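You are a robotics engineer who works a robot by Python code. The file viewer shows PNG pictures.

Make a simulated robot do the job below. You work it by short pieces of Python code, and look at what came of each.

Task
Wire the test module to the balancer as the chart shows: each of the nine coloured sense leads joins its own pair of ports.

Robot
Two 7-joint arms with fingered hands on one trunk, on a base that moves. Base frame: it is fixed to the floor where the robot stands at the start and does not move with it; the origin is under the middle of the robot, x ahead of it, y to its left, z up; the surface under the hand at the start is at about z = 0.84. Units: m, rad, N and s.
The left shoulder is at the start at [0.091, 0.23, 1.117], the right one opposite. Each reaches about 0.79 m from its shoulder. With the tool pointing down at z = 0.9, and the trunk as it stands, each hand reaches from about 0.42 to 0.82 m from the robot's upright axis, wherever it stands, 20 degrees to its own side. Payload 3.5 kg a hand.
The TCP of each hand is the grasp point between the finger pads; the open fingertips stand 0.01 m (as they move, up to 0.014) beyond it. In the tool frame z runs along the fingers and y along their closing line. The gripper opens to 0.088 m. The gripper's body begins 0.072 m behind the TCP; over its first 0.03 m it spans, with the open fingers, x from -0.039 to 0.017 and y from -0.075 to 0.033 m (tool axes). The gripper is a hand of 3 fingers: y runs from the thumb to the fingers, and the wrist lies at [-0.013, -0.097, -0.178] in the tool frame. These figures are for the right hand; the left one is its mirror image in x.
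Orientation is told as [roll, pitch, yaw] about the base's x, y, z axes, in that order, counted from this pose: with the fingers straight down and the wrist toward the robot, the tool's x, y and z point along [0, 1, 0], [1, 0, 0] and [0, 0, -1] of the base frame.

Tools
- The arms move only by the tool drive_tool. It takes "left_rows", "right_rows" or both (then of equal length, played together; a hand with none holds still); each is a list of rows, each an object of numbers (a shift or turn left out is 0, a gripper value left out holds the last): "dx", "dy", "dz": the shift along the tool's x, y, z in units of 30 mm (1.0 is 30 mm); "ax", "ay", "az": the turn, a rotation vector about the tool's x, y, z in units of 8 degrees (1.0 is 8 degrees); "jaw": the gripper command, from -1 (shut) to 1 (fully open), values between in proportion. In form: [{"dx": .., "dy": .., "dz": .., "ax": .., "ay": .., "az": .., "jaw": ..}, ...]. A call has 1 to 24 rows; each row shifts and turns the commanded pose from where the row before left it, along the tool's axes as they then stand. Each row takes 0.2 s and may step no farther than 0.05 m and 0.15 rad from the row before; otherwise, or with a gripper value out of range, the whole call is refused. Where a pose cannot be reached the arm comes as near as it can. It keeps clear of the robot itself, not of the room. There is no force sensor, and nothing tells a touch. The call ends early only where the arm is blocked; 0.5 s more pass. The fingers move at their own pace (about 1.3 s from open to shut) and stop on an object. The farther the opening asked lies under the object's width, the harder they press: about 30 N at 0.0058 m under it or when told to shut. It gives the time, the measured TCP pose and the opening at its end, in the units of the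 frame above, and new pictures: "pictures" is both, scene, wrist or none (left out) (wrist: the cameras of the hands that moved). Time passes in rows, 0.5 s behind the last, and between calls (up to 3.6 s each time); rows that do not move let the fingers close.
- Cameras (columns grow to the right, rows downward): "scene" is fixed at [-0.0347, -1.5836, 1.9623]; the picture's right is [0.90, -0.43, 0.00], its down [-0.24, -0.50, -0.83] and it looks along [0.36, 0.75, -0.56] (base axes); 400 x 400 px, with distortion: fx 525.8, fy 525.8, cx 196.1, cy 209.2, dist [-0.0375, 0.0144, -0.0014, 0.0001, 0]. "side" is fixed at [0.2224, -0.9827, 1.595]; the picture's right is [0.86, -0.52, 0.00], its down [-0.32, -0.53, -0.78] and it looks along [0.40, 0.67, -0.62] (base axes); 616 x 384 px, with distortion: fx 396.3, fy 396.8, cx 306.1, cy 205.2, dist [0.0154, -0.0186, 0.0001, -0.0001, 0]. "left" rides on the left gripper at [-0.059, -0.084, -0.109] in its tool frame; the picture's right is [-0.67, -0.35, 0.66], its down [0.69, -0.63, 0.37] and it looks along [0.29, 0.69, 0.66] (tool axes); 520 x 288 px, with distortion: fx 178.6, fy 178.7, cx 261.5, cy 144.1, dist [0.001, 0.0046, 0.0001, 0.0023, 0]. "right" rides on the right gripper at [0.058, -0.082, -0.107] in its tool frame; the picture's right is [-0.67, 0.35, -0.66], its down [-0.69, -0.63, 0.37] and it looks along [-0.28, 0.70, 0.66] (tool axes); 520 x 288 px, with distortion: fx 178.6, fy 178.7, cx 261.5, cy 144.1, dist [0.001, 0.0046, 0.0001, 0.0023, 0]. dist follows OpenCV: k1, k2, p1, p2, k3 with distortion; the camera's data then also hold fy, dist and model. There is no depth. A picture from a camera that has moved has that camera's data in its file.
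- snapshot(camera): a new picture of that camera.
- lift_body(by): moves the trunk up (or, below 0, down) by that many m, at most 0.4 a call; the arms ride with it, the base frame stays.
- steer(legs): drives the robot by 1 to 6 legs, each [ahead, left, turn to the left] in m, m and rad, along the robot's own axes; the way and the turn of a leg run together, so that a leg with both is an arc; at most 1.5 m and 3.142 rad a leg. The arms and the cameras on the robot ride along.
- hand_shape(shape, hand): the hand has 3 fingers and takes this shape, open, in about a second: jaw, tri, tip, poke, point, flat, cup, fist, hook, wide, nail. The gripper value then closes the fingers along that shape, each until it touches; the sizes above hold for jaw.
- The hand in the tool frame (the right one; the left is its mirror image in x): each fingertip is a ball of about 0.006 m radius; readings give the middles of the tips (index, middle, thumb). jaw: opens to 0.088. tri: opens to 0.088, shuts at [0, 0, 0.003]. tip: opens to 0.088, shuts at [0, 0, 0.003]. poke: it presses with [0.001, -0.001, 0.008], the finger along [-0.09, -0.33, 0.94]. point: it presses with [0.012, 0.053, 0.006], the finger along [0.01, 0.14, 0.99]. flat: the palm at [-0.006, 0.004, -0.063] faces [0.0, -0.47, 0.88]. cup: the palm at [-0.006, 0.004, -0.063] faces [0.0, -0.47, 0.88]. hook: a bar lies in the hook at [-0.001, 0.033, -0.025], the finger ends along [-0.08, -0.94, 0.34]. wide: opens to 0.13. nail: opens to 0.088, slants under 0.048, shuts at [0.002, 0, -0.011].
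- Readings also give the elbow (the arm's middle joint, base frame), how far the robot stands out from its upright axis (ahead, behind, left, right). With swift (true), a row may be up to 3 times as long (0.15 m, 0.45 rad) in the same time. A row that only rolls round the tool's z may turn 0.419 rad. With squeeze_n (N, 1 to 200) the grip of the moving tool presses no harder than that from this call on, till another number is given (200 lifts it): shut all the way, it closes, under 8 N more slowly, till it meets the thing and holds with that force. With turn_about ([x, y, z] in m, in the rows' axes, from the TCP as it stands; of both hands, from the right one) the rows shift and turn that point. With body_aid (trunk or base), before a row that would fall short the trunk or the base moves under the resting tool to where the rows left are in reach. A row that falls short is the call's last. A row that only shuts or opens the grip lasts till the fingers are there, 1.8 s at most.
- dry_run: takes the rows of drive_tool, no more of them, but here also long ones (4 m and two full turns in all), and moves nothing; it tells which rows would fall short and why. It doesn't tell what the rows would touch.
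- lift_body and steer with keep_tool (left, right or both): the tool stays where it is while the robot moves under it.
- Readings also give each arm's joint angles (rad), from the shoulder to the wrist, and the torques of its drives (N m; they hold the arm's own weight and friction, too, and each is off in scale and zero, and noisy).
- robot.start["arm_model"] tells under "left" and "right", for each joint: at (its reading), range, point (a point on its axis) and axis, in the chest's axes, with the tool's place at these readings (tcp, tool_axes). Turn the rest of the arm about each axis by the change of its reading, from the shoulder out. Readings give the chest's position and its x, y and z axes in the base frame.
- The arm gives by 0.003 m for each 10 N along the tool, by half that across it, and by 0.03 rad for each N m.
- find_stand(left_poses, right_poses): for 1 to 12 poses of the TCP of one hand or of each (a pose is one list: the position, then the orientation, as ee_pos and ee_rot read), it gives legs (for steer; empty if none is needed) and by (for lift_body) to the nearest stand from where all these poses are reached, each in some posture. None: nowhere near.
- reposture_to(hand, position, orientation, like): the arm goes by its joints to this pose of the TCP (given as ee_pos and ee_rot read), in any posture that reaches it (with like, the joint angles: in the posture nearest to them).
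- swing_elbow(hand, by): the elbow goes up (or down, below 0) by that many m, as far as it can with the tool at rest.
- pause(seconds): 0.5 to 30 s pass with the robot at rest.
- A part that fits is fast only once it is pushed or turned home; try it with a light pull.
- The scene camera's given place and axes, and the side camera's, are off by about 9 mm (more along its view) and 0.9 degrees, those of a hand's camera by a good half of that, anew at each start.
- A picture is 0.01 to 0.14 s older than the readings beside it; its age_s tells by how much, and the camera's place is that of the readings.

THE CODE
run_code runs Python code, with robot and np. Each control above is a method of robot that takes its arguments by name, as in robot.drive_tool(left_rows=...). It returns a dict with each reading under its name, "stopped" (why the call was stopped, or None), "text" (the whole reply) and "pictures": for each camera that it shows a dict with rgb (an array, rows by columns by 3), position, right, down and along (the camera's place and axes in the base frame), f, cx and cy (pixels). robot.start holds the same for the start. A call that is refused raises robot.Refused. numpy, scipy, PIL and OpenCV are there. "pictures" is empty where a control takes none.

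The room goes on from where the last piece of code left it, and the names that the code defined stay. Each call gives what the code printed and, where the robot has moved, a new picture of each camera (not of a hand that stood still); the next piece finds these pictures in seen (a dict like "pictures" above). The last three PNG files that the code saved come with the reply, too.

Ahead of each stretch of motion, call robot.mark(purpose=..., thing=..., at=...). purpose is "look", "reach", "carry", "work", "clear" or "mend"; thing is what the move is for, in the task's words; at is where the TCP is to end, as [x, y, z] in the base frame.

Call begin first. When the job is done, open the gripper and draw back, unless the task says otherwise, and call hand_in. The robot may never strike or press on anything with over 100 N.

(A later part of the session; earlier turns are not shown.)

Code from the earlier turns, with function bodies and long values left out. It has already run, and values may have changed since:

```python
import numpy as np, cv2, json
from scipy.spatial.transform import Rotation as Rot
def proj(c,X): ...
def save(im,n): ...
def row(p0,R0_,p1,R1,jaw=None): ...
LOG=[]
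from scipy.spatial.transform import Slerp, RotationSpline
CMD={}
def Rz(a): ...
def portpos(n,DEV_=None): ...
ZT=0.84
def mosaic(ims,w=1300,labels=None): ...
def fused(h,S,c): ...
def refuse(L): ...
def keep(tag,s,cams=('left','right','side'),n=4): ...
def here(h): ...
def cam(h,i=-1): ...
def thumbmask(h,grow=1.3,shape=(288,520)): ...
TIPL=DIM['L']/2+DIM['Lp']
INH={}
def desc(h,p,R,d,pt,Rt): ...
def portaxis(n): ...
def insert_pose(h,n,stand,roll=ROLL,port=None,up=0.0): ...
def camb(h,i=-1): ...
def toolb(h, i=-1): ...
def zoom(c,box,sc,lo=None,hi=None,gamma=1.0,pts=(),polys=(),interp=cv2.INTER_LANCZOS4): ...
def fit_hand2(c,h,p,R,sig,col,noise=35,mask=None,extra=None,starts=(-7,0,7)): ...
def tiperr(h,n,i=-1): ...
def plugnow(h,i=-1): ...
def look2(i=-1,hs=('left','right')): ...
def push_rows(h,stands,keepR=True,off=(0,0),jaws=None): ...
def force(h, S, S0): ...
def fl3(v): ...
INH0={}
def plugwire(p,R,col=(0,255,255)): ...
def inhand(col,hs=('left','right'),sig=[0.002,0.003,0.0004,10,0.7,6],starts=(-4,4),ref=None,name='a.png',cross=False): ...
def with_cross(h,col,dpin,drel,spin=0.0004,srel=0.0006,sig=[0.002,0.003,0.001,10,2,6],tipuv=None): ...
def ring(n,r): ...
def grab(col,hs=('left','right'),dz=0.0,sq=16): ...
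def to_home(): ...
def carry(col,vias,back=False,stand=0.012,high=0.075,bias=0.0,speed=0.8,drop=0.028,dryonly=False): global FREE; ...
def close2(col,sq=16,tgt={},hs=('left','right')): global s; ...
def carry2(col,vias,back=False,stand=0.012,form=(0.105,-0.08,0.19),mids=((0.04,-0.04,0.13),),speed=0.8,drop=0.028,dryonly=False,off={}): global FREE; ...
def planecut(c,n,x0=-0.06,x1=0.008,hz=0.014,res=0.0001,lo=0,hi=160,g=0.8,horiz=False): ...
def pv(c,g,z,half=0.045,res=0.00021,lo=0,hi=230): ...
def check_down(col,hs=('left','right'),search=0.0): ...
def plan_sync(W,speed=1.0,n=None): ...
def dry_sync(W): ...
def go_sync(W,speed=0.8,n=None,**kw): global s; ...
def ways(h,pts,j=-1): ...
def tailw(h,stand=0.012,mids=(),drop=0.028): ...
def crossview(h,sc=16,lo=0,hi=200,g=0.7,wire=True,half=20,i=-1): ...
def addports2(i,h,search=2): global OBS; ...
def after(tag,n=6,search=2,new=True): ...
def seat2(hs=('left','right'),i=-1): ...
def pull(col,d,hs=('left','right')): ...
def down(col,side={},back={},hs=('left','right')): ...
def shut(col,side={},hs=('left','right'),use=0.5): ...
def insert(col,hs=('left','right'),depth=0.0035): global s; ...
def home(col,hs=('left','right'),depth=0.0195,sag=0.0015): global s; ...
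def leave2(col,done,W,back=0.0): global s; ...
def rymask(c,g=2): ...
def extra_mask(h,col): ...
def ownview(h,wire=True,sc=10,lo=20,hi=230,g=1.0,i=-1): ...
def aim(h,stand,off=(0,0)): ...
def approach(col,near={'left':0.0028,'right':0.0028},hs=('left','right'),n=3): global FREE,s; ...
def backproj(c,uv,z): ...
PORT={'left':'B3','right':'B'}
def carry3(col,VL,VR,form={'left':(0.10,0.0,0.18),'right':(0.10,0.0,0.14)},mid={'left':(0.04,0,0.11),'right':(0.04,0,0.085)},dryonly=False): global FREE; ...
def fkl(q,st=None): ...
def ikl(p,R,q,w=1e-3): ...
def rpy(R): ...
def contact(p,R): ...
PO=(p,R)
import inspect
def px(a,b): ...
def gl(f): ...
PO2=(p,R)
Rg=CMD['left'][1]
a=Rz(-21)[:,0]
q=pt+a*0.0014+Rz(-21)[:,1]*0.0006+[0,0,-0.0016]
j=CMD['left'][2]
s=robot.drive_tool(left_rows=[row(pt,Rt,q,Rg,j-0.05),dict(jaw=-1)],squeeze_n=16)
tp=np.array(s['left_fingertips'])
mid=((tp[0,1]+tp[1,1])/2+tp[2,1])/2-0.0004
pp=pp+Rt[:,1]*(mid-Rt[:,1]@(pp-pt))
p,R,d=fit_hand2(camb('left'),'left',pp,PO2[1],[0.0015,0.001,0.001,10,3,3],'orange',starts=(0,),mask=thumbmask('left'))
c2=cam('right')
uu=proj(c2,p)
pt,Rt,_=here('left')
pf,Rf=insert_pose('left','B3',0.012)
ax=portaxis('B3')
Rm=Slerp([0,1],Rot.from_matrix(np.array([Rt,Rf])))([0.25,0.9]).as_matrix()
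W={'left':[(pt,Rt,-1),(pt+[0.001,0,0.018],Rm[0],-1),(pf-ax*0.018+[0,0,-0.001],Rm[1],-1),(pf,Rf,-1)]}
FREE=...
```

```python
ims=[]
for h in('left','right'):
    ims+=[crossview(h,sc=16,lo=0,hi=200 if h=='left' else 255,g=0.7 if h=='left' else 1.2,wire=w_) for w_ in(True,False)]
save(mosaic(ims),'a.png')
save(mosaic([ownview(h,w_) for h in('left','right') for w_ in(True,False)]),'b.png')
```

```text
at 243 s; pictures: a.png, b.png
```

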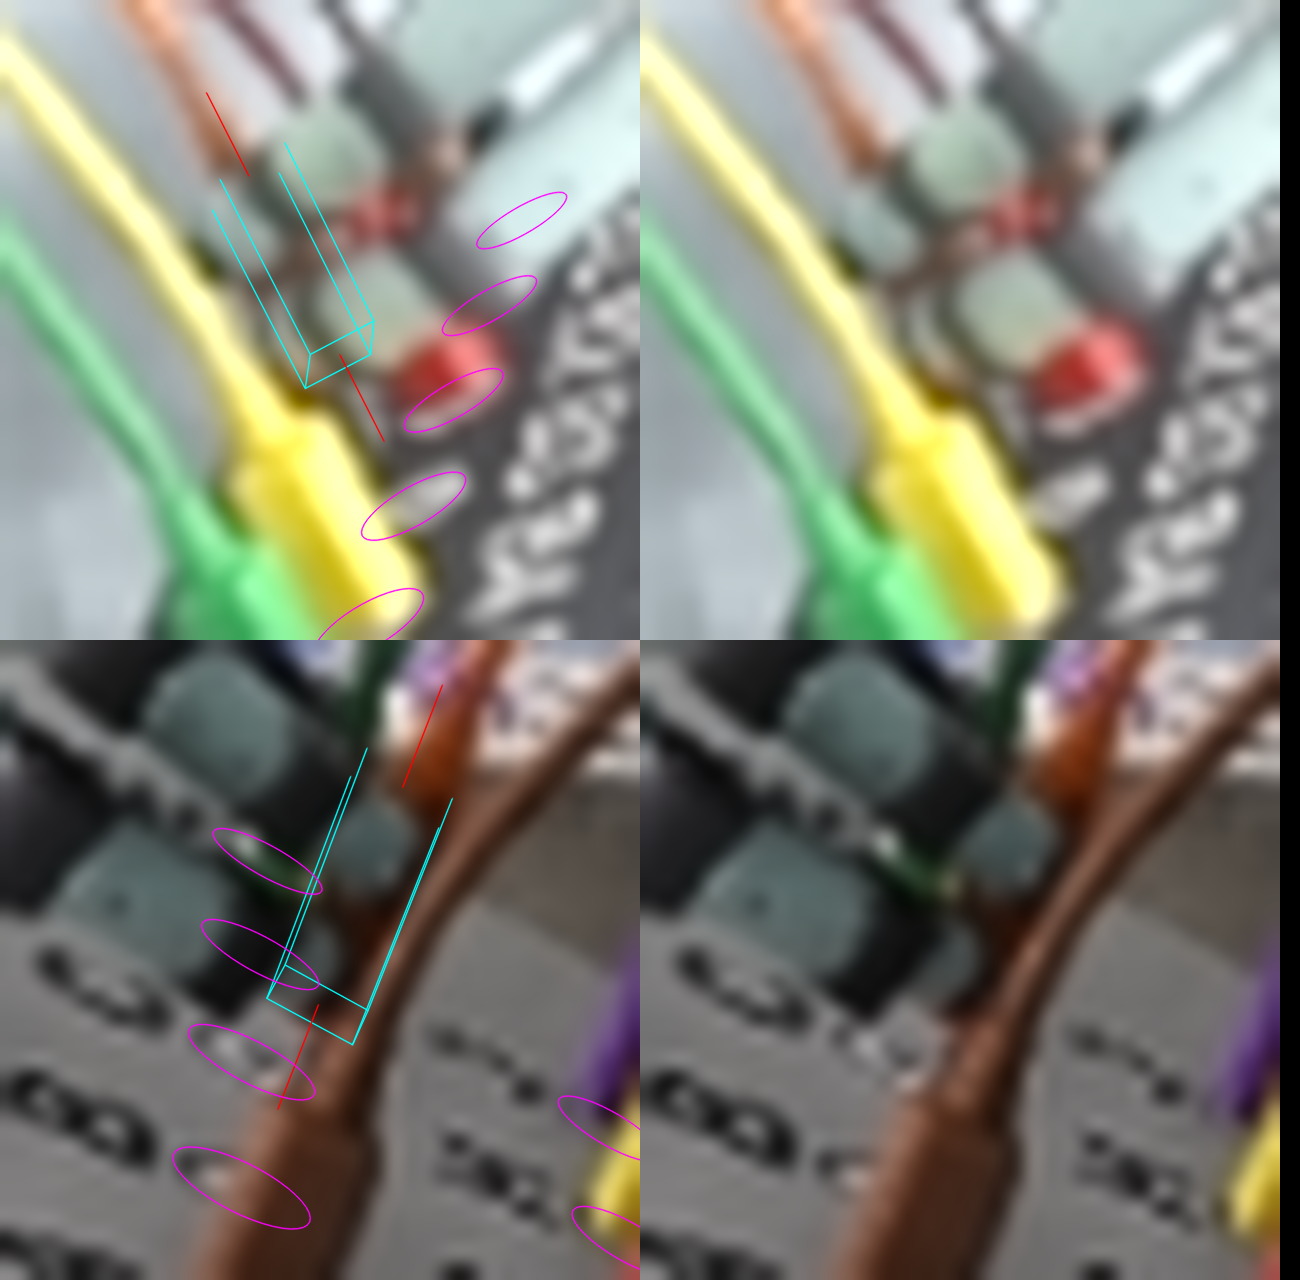

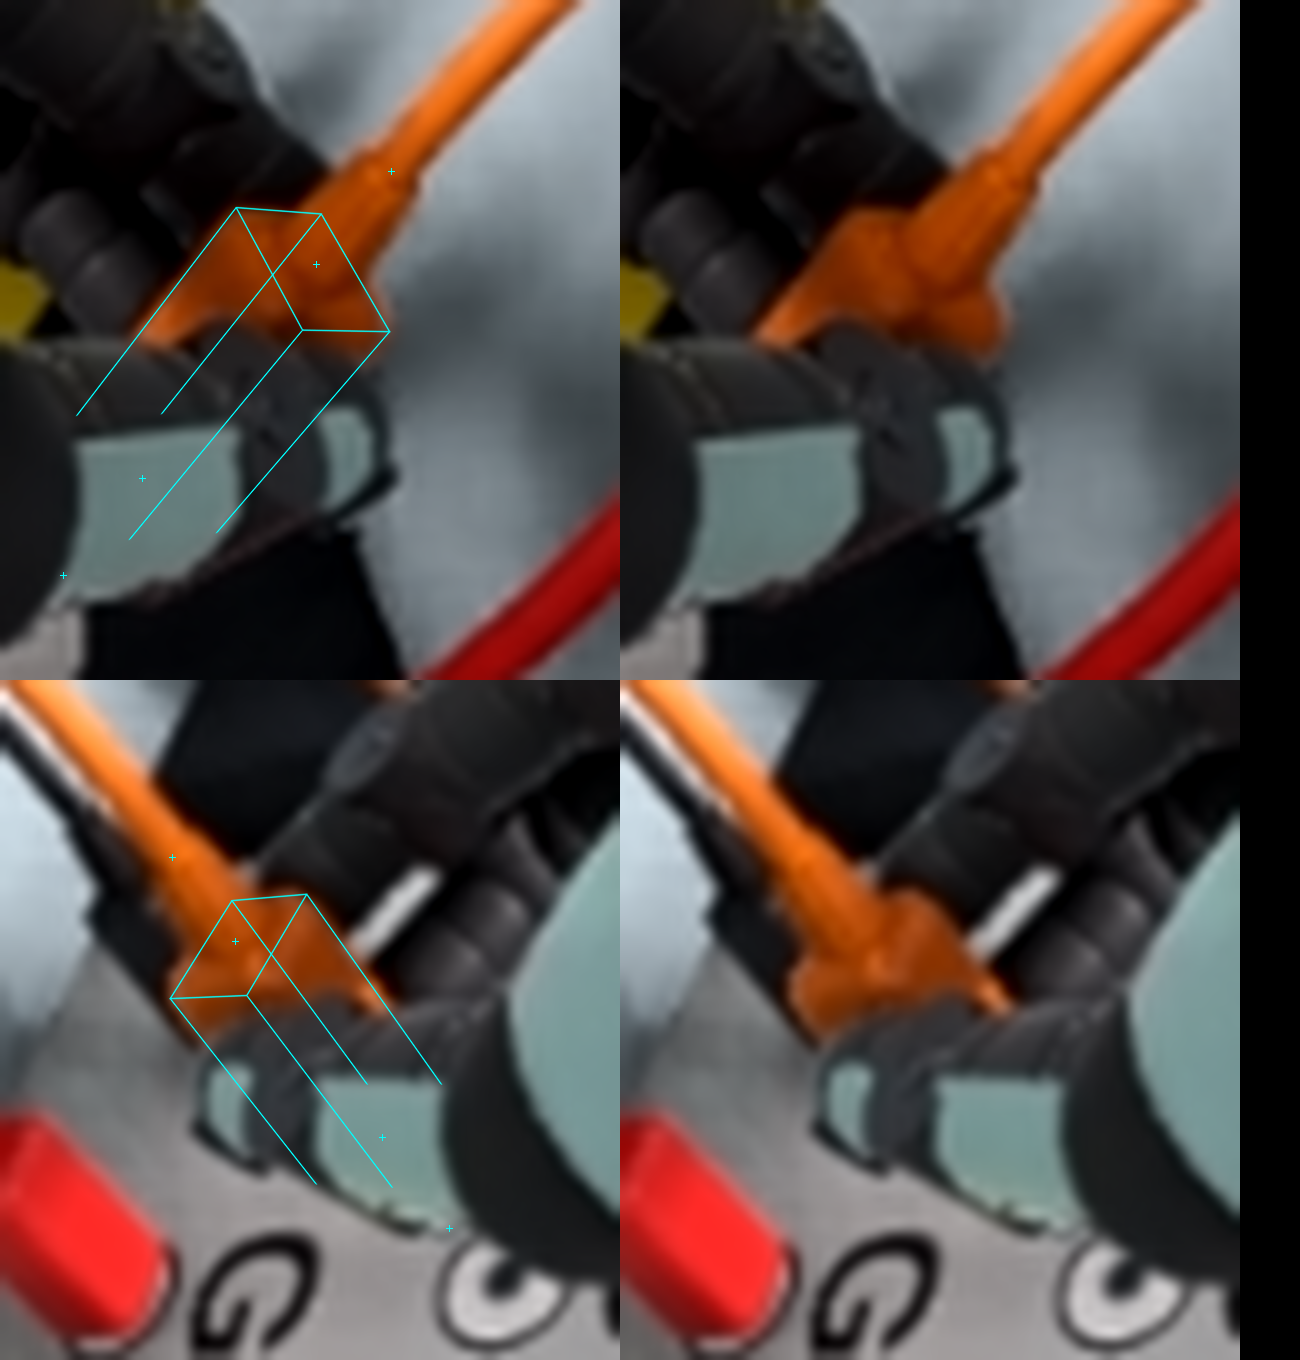

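```python
with_cross('left','orange',-0.6,-1.3,sig=[0.002,0.003,0.0015,10,4,6])
with_cross('right','orange',-1.2,-1.7,spin=0.0007,sig=[0.002,0.003,0.0015,10,4,6])
approach('orange',near={'left':0.003,'right':0.0035})
```

```text
left x [ 0.6  -0.54 -0.72 -2.09 -0.73  0.48 -0.02] tipsd [0.48 0.79 0.43] rms 3.5 in tool [ 5.2 -2.4  3.6] [0.979 0.008 0.206] tip [32.  -2.2  9.3]
left B3 tip along/left/up mm [-9.01  1.7  -0.62] axis yaw/pitch deg [1.1 0.7]
right x [ 0.98  0.95 -1.27  2.19 -0.71 -0.69  0.23] tipsd [0.51 1.07 0.77] rms 4.2 in tool [-3.9 -1.4  8. ] [-0.967 -0.012  0.253] tip [-30.4  -1.7  14.9]
right B tip along/left/up mm [-9.45 -0.44 -1.49] axis yaw/pitch deg [-2.2  0.6]
rows 3 stopped None
104 near_orange left fused [0.8511 0.0675 0.8903] err mm [-1.3  0.2 -0.4] mrad [ 2. -4.  2.]
104 near_orange right fused [ 0.8363 -0.2205  0.9413] err mm [-0.6 -0.1  0.2] mrad [ 2.  1. -6.]
ports left B3(1.0,-0.1)
ports right B6(-0.3,0.1) B(-0.2,0.3) C(-0.5,0.3)
left B3 tip along/left/up mm [-3.89  0.08  0.34] axis yaw/pitch deg [0.1 0.2]
right B tip along/left/up mm [-4.04 -0.04  0.39] axis yaw/pitch deg [-0.4 -0.1]
at 244 s; pictures: scene, right, left, side, a.png
```

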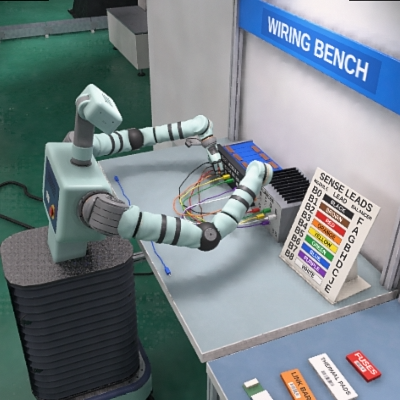

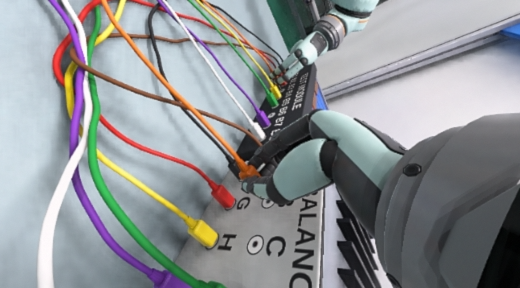

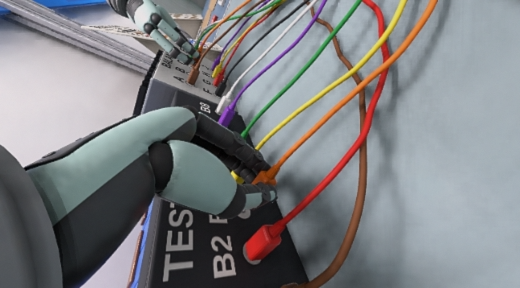

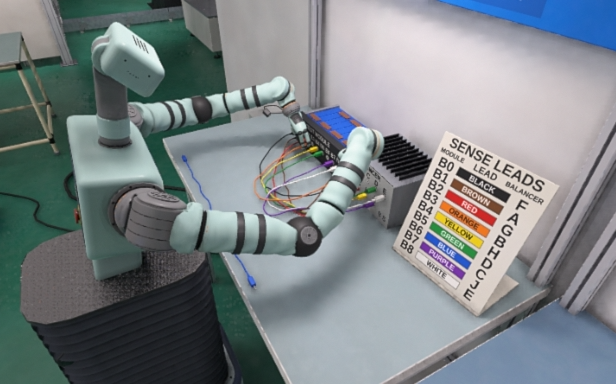

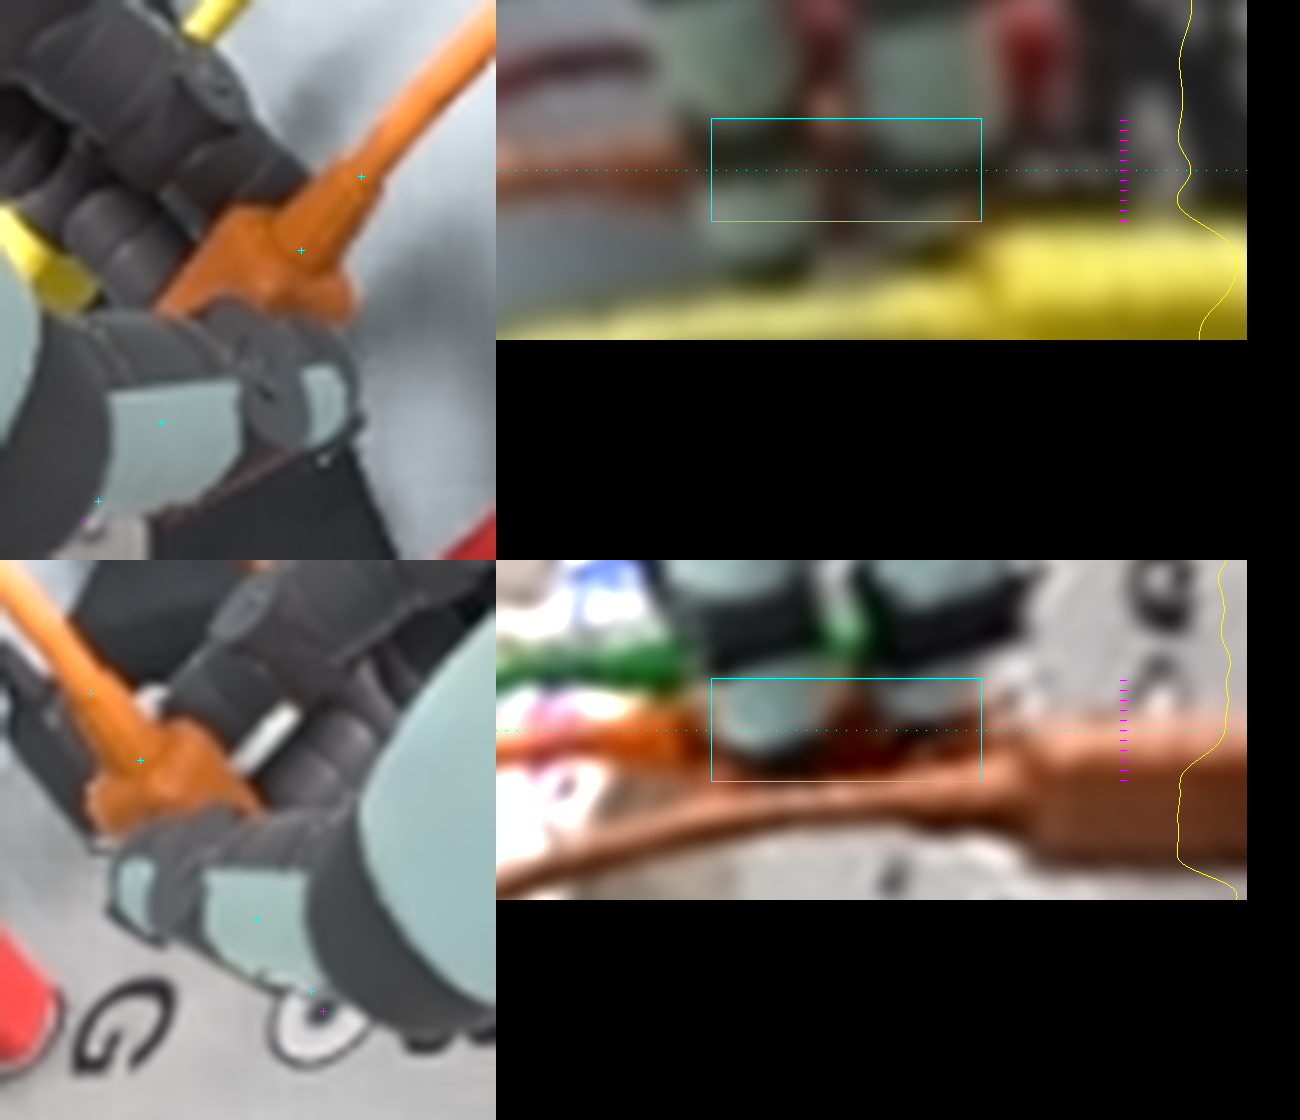

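```python
ims=[]
for h in('left','right'):
    p,R=plugnow(h);c=camb(h);uu=proj(c,portpos(PORT[h]))
    for w_ in(True,False):
        ims.append(zoom(c,(uu[0]-12,uu[1]-13,uu[0]+12,uu[1]+11),25,20,240,1.0,pts=[(p+R[:,0]*(TIPL-0.0015),(0,255,255)),(portpos(PORT[h]),(255,0,255))] if w_ else [],polys=[(ring(PORT[h],0.0082),(255,0,255)),(ring(PORT[h],0.002),(255,0,255)),([p+R[:,0]*0.0135,p+R[:,0]*TIPL],(255,0,0))] if w_ else []))
save(mosaic(ims),'a.png')
```

```text
at 244 s; pictures: a.png
```

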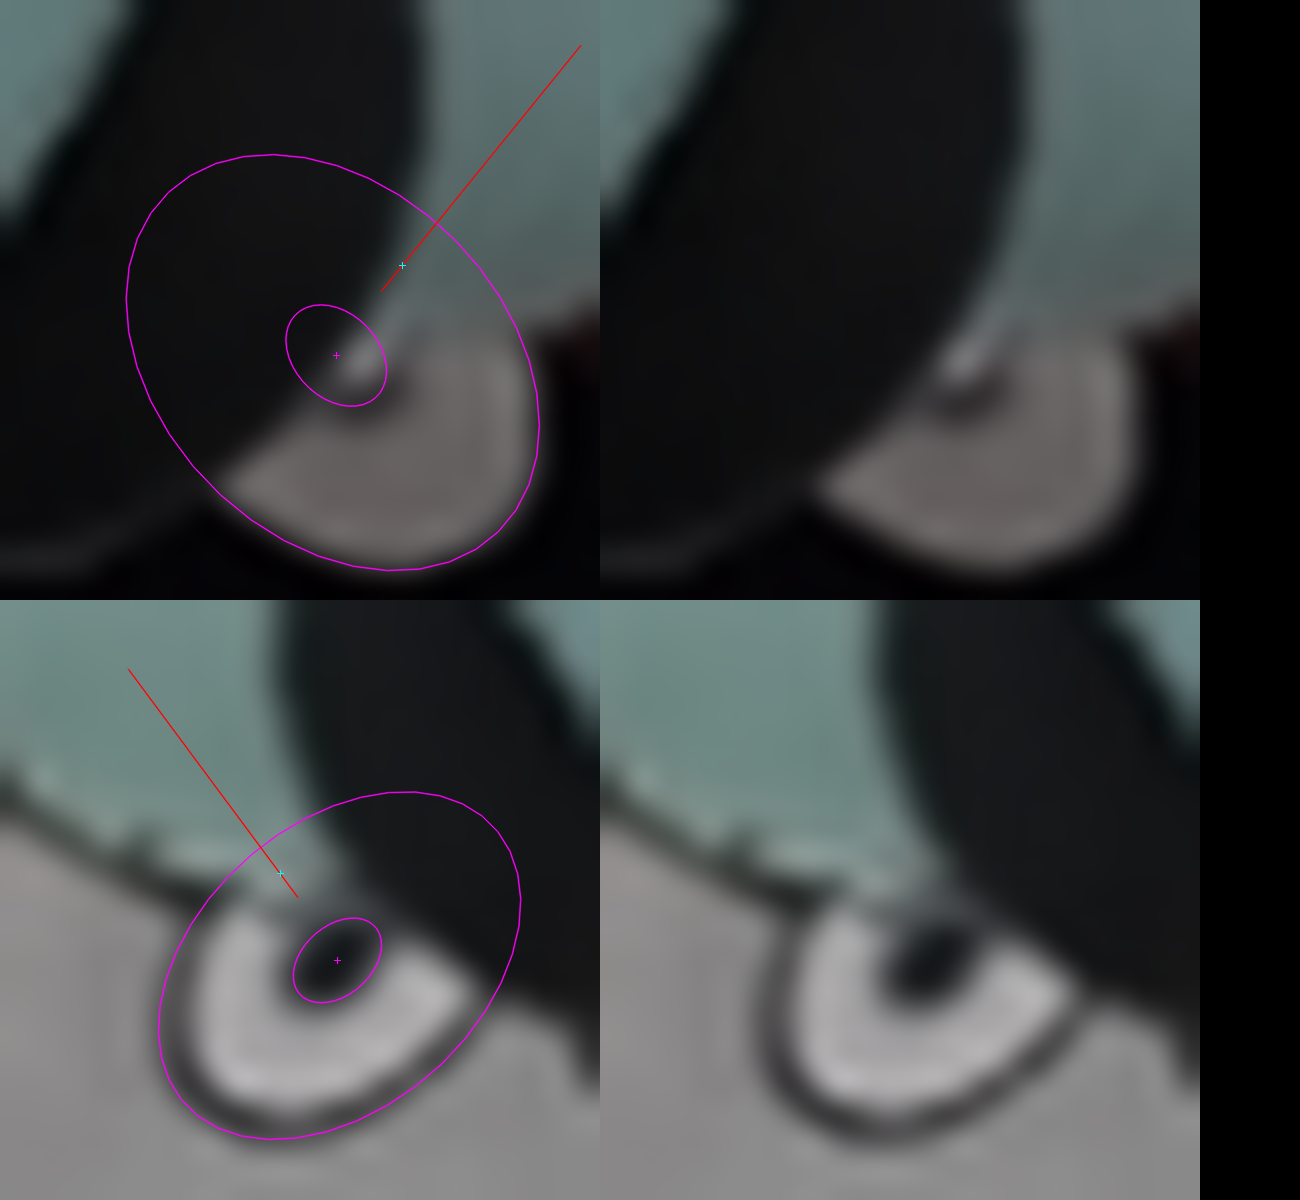

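```python
print([(i_,L_['tag']) for i_,L_ in enumerate(LOG) if L_['tag'].startswith(('near','pre_'))])
idx=[i_ for i_,L_ in enumerate(LOG) if L_['tag'].startswith('near')][-5:]+[102,103]
c=camb('left');uu=proj(c,portpos('B3'))
ims=[zoom(camb('left',i_),(uu[0]-12,uu[1]-13,uu[0]+16,uu[1]+11),15,20,200,0.9) for i_ in idx]
print([(LOG[i_]['tag'],LOG[i_]['s']['left_fingertips'][2]) for i_ in idx])
save(mosaic(ims),'a.png')
```

```text
[(3, 'near_red'), (6, 'pre_red'), (24, 'pre_black'), (25, 'near_black'), (36, 'pre_yellow'), (37, 'near_yellow'), (47, 'pre_purple'), (48, 'near_purple'), (60, 'pre_green'), (61, 'near_green'), (68, 'pre_white'), (69, 'near_white'), (79, 'pre_brown'), (80, 'near_brown'), (89, 'near_brown'), (99, 'pre_orange'), (103, 'pre_orange2'), (104, 'near_orange')]
[('near_green', [0.0015, -0.0089, 0.0018]), ('near_white', [-0.0003, -0.0114, 0.001]), ('near_brown', [-0.0002, -0.0089, 0.002]), ('near_brown', [-0.0003, -0.0101, 0.0032]), ('near_orange', [0.0001, -0.0125, 0.0031]), ('shut_orange2', [0.0001, -0.0125, 0.0031]), ('pre_orange2', [0.0001, -0.0125, 0.0031])]
at 244 s; pictures: a.png
```

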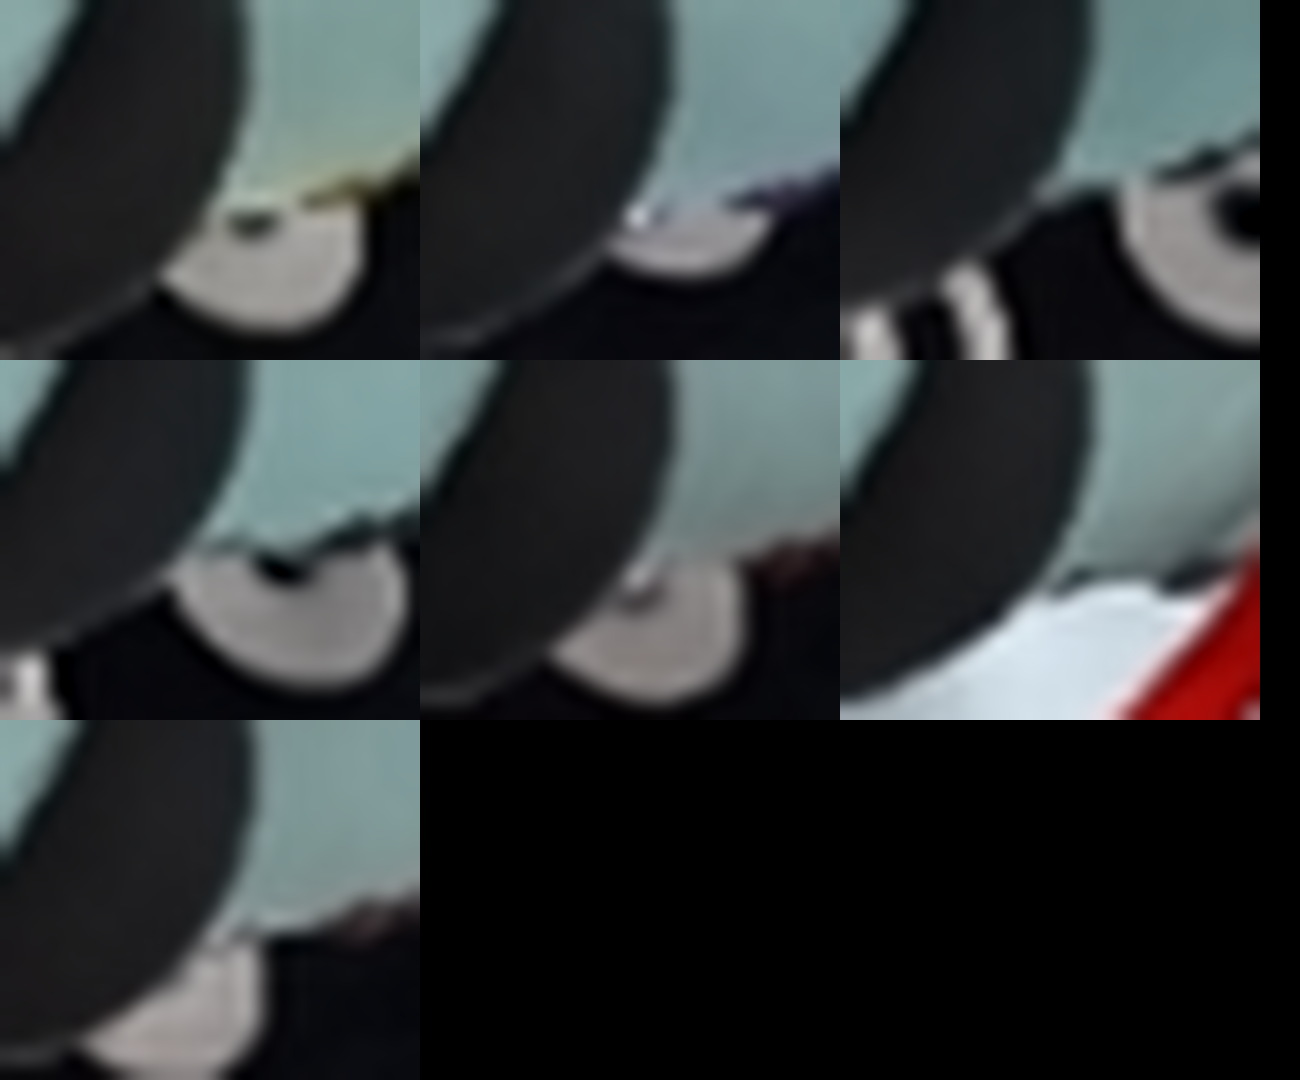

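```python
insert('orange',depth=0.004)
```

```text
left B3 tip along/left/up mm [-3.89  0.08  0.34] axis yaw/pitch deg [0.1 0.2]
right B tip along/left/up mm [-4.04 -0.04  0.39] axis yaw/pitch deg [-0.4 -0.1]
105 in_orange left fused [0.8592 0.0668 0.8894] err mm [-0.2 -0.  -1.2] mrad [-0.  0.  0.]
105 in_orange right fused [ 0.8424 -0.2211  0.9409] err mm [-2.  -0.  -0.3] mrad [-0. -0.  0.]
ports left 
ports right B6(-0.3,-0.4) C(-0.5,-0.8)
left B3 tip along/left/up mm [ 3.83 -0.05 -1.2 ] axis yaw/pitch deg [0.1 0.2]
right B tip along/left/up mm [ 2.54 -0.57  0.  ] axis yaw/pitch deg [-0.4 -0. ]
left force [ 2.6  0.2 -0.7] [[-0.0056, 0.008, 0.004], [0.0091, 0.009, 0.0031], [0.0001, -0.0125, 0.0031]]
right force [ 1.5 -0.2 -0.2] [[0.0061, 0.0096, 0.003], [-0.0094, 0.0086, 0.0034], [0.0004, -0.0116, 0.0025]]
at 245 s; pictures: scene, right, left, side, a.png
```

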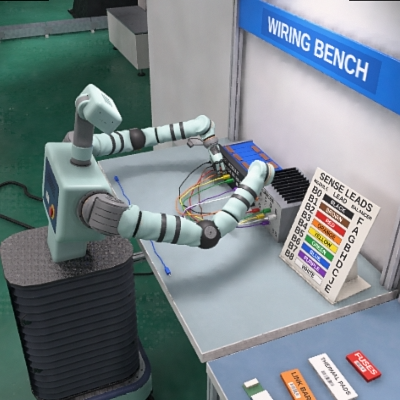

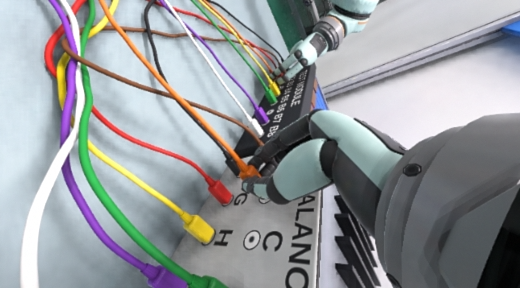

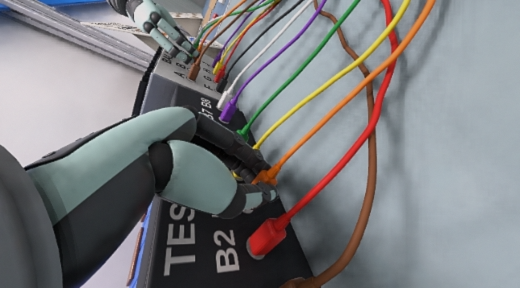

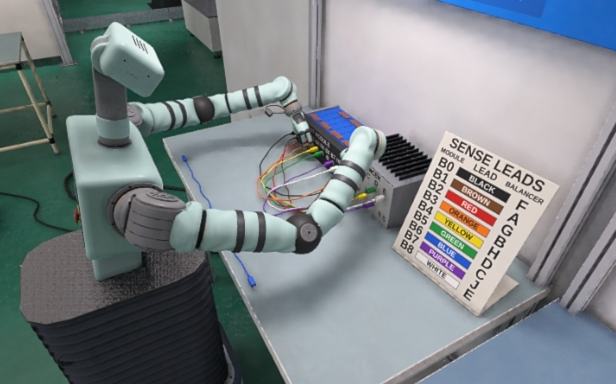

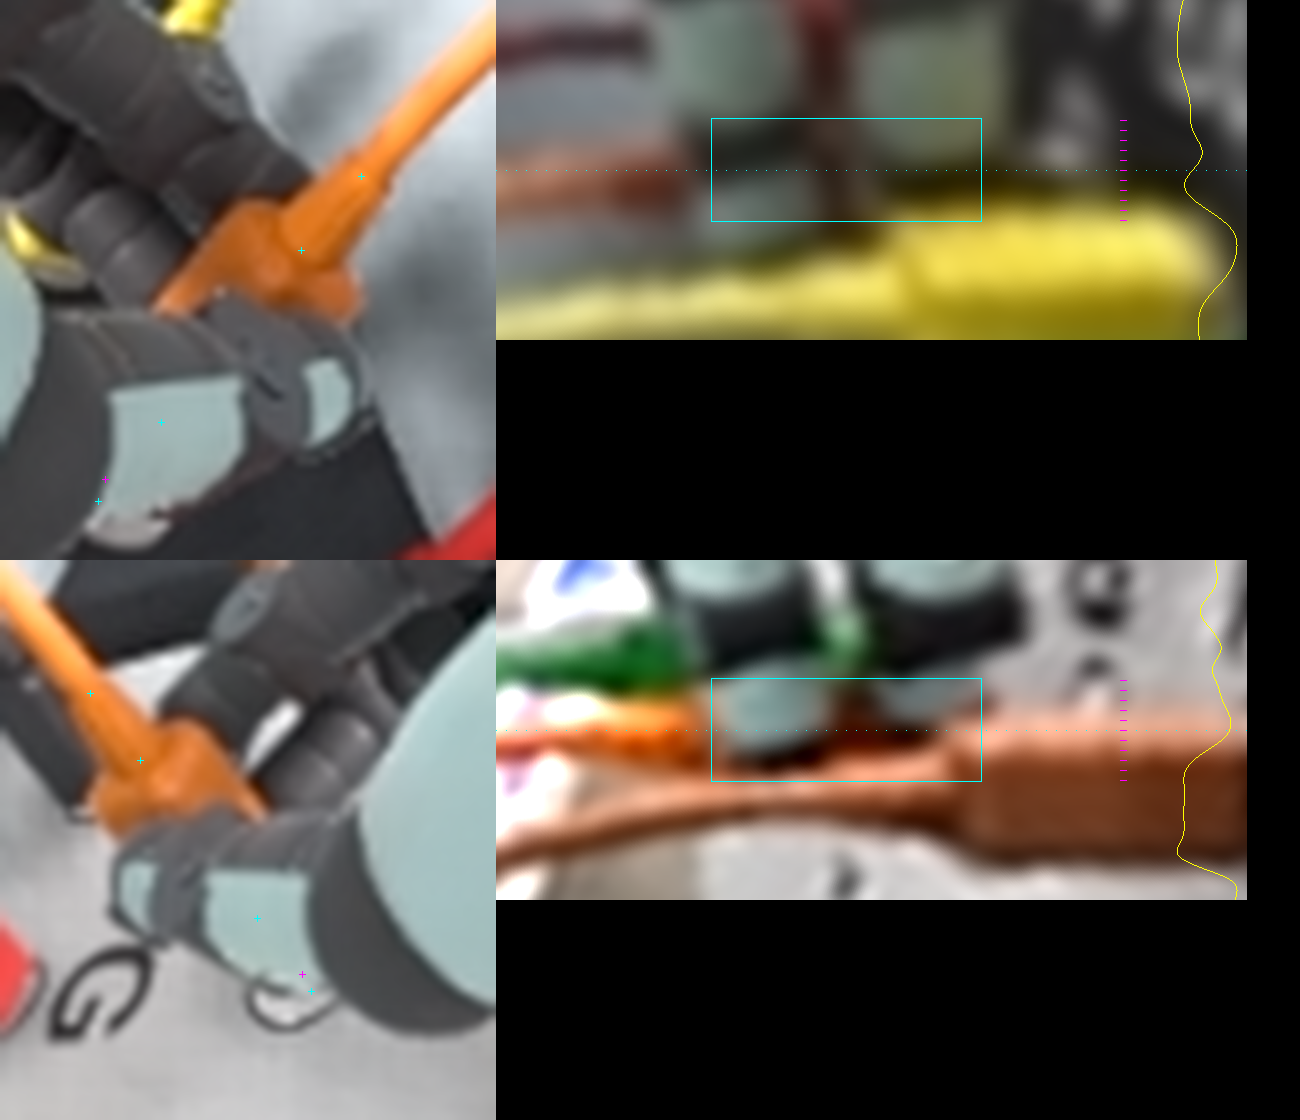

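```python
s=robot.drive_tool(left_rows=push_rows('left',[-0.0052,-0.0068]),right_rows=push_rows('right',[-0.0048,-0.0068]))
after('in2_orange')
for h in PORT: print(h,'force',force(h,s,FREE).round(1),s[h+'_fingertips'])
save(look2(),'a.png')
```

```text
106 in2_orange left fused [0.8607 0.0671 0.891 ] err mm [-1.4  0.4  0.4] mrad [ 0. -0.  0.]
106 in2_orange right fused [ 0.847  -0.2215  0.9414] err mm [-0.2 -0.2  0.2] mrad [-0.  1. -0.]
ports left 
ports right B6(-0.0,0.0) C(-0.1,0.3)
left B3 tip along/left/up mm [5.35 0.34 0.36] axis yaw/pitch deg [0.1 0.2]
right B tip along/left/up mm [6.62 0.05 0.13] axis yaw/pitch deg [-0.4 -0.1]
left force [1.8 0.4 0.5] [[-0.0064, 0.0081, 0.0038], [0.0091, 0.009, 0.0031], [-0.0013, -0.0119, 0.0035]]
right force [ 2.6  0.2 -0.3] [[0.0061, 0.0096, 0.003], [-0.0094, 0.0086, 0.0034], [0.0004, -0.0116, 0.0025]]
at 246 s; pictures: scene, right, side, a.png
```

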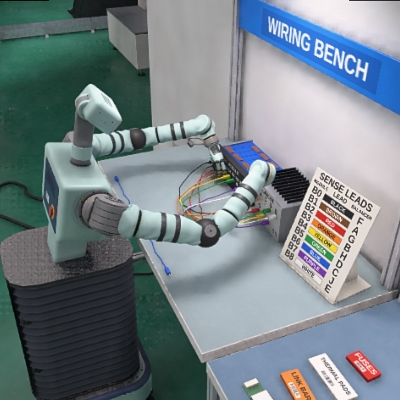

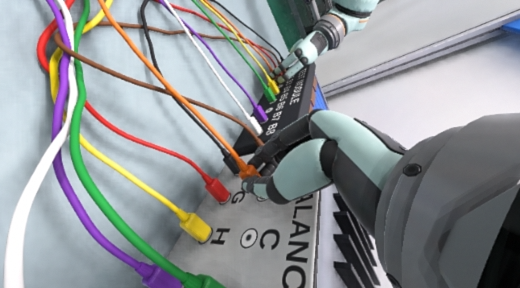

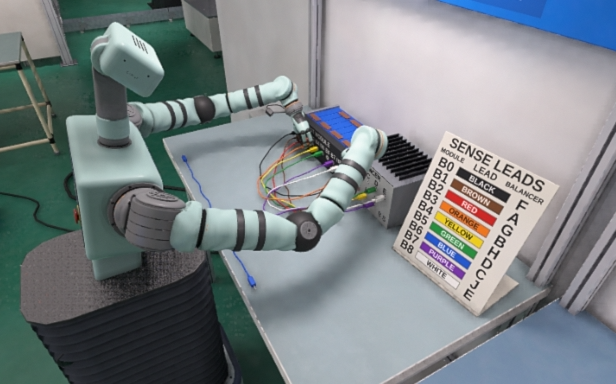

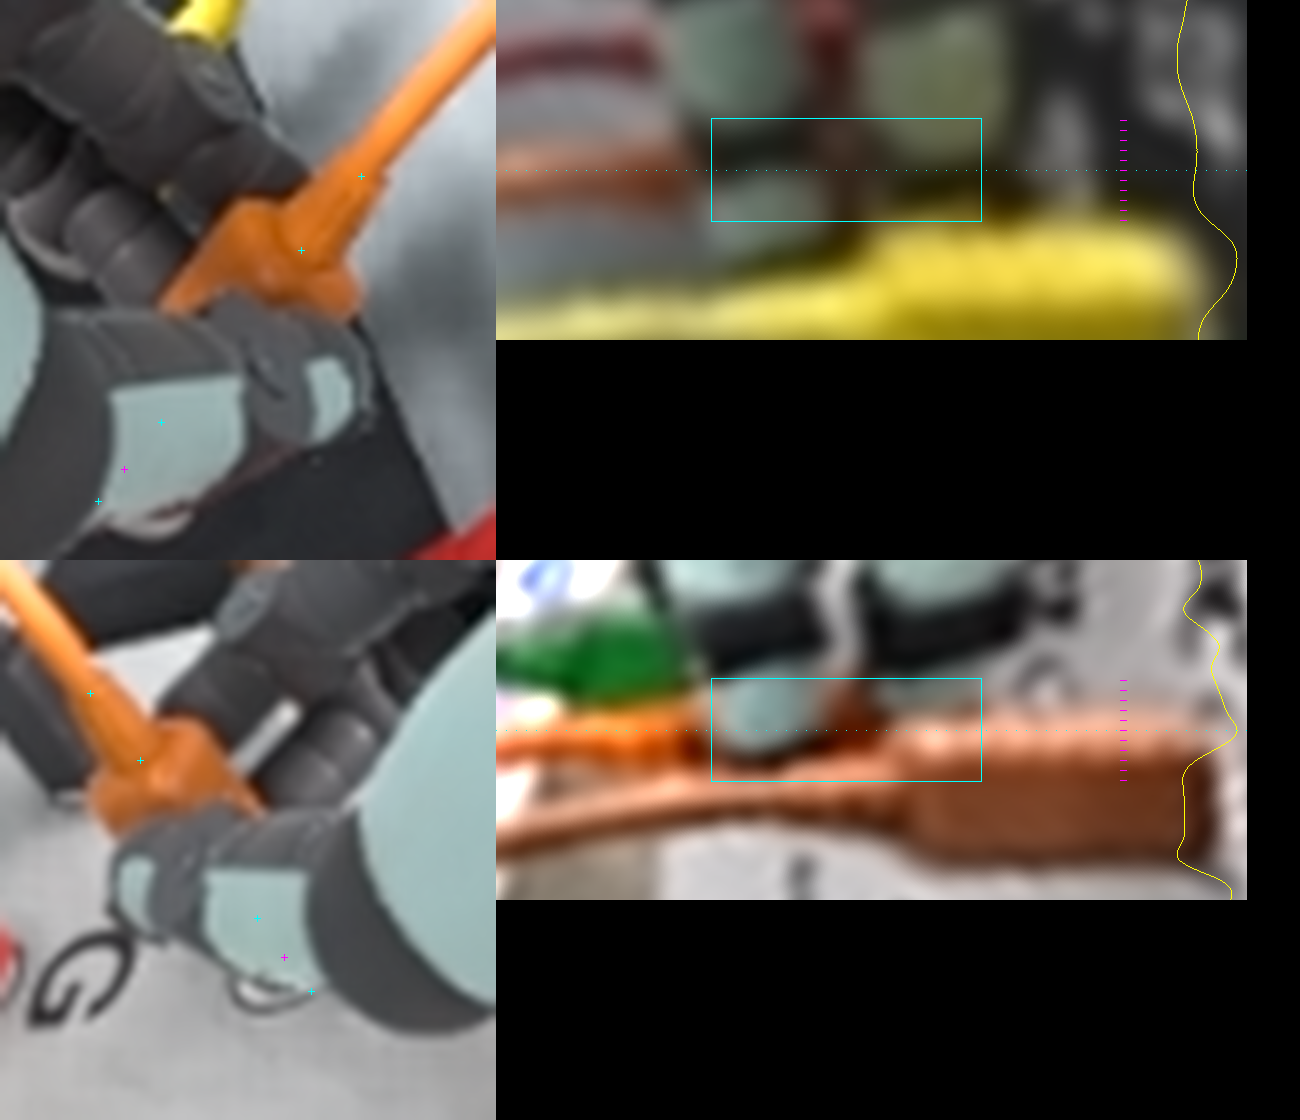

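```python
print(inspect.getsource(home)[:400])
r_=home('orange',depth=0.0203);print(r_)
```

```text
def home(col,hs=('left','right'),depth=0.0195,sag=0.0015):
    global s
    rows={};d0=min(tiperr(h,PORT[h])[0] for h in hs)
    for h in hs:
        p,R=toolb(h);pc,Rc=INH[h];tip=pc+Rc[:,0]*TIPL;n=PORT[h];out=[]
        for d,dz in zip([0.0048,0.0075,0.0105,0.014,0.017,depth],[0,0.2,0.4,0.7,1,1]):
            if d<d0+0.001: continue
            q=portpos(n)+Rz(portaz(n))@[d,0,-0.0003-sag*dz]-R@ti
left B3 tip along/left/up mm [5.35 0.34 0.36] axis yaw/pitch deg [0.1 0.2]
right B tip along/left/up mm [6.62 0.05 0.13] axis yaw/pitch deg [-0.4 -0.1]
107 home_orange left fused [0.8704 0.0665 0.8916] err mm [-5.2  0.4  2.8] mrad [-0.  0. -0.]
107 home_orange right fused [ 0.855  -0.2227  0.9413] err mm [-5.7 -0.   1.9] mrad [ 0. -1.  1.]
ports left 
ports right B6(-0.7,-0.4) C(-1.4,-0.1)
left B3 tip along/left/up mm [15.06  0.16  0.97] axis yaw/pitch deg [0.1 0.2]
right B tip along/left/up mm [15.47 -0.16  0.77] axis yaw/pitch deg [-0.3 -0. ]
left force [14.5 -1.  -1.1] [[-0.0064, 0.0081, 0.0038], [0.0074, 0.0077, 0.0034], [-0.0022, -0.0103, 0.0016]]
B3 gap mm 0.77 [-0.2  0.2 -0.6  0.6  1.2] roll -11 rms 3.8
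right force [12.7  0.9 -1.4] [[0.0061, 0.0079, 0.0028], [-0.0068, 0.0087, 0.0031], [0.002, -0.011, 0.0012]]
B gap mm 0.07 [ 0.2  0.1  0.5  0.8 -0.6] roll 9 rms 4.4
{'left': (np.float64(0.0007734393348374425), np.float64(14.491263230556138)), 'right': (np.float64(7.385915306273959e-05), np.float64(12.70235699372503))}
at 247 s; pictures: scene, right, left, side, a.png
```

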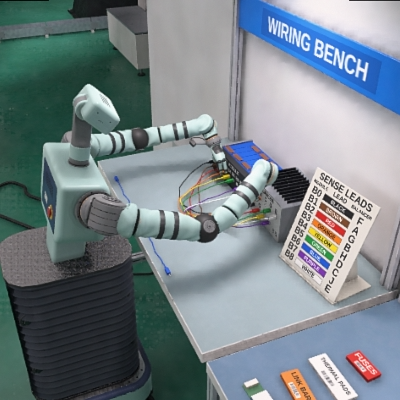

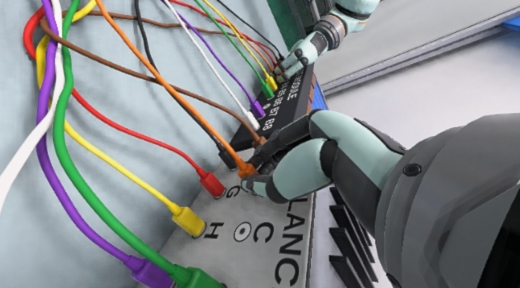

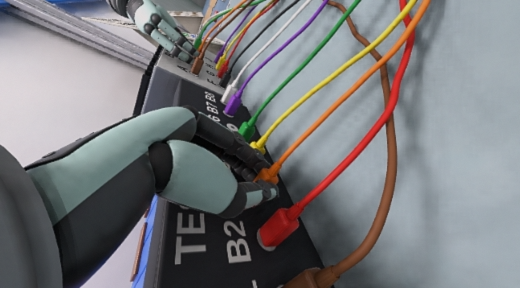

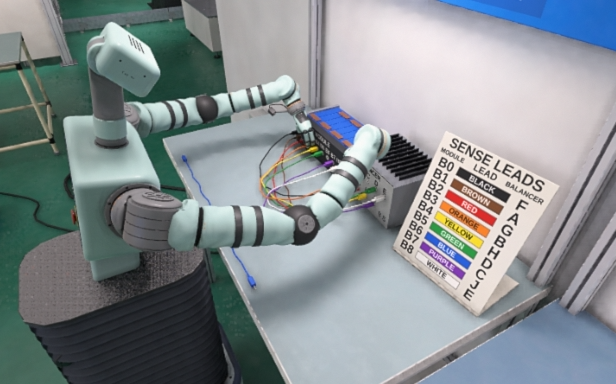

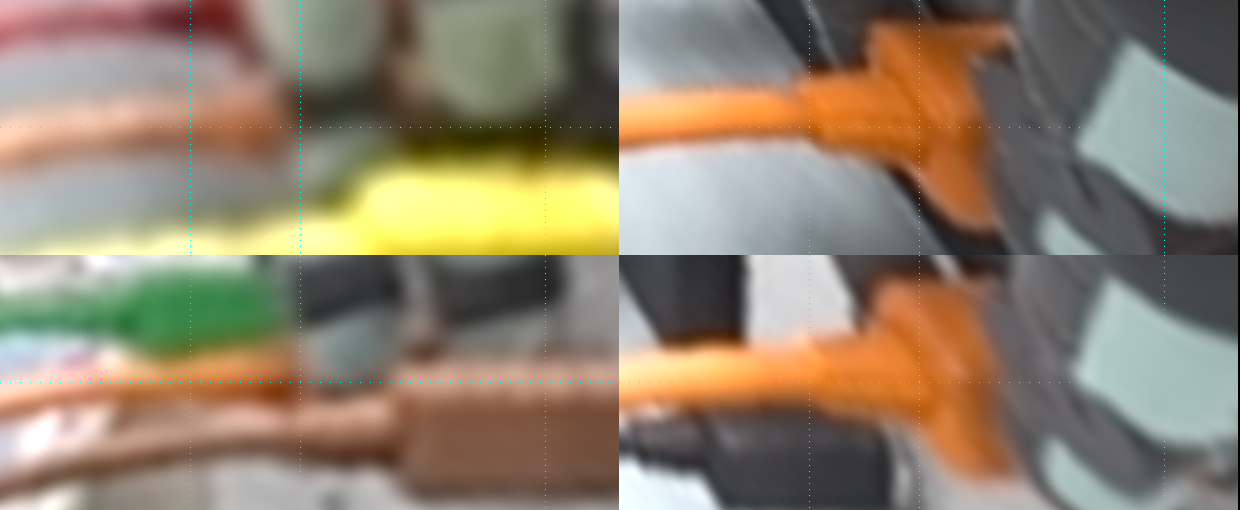

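```python
r_=pull('orange',{'left':0.010,'right':0.012});print(r_)
```

```text
108 pull_orange left fused [0.8682 0.0664 0.8906] err mm [ 2.6 -0.1  1.8] mrad [-1. -1.  1.]
108 pull_orange right fused [ 0.8521 -0.2224  0.939 ] err mm [ 3.4 -1.  -0.4] mrad [ 0. -3. -2.]
ports left 
ports right B6(-0.6,-0.4) C(-1.1,-0.6)
left B3 tip along/left/up mm [12.91  0.01 -0.  ] axis yaw/pitch deg [0.2 0.3]
right B tip along/left/up mm [12.59 -0.7  -1.54] axis yaw/pitch deg [-0.5  0.1]
left force [-1.2 -0.7 -3.4] [[-0.0064, 0.0081, 0.0038], [0.0074, 0.0077, 0.0034], [0.0, -0.0105, 0.0019]]
B3 gap mm 1.56 [-0.   0.  -2.2 -0.4 -0.3] roll -13 rms 3.7
right force [-10.1   2.   -5. ] [[0.0061, 0.0079, 0.0028], [-0.0084, 0.0088, 0.0029], [-0.0018, -0.0106, 0.0025]]
B gap mm 0.94 [-0.6 -0.5  2.1 -1.8  2.6] roll 11 rms 4.2
left lag mm 2.6
right lag mm 4.3
{'left': (np.float64(0.0015584222742307326), np.float64(-1.1872219880482737)), 'right': (np.float64(0.0009431827311681746), np.float64(-10.111366964146285))}
at 248 s; pictures: scene, right, side, a.png
```

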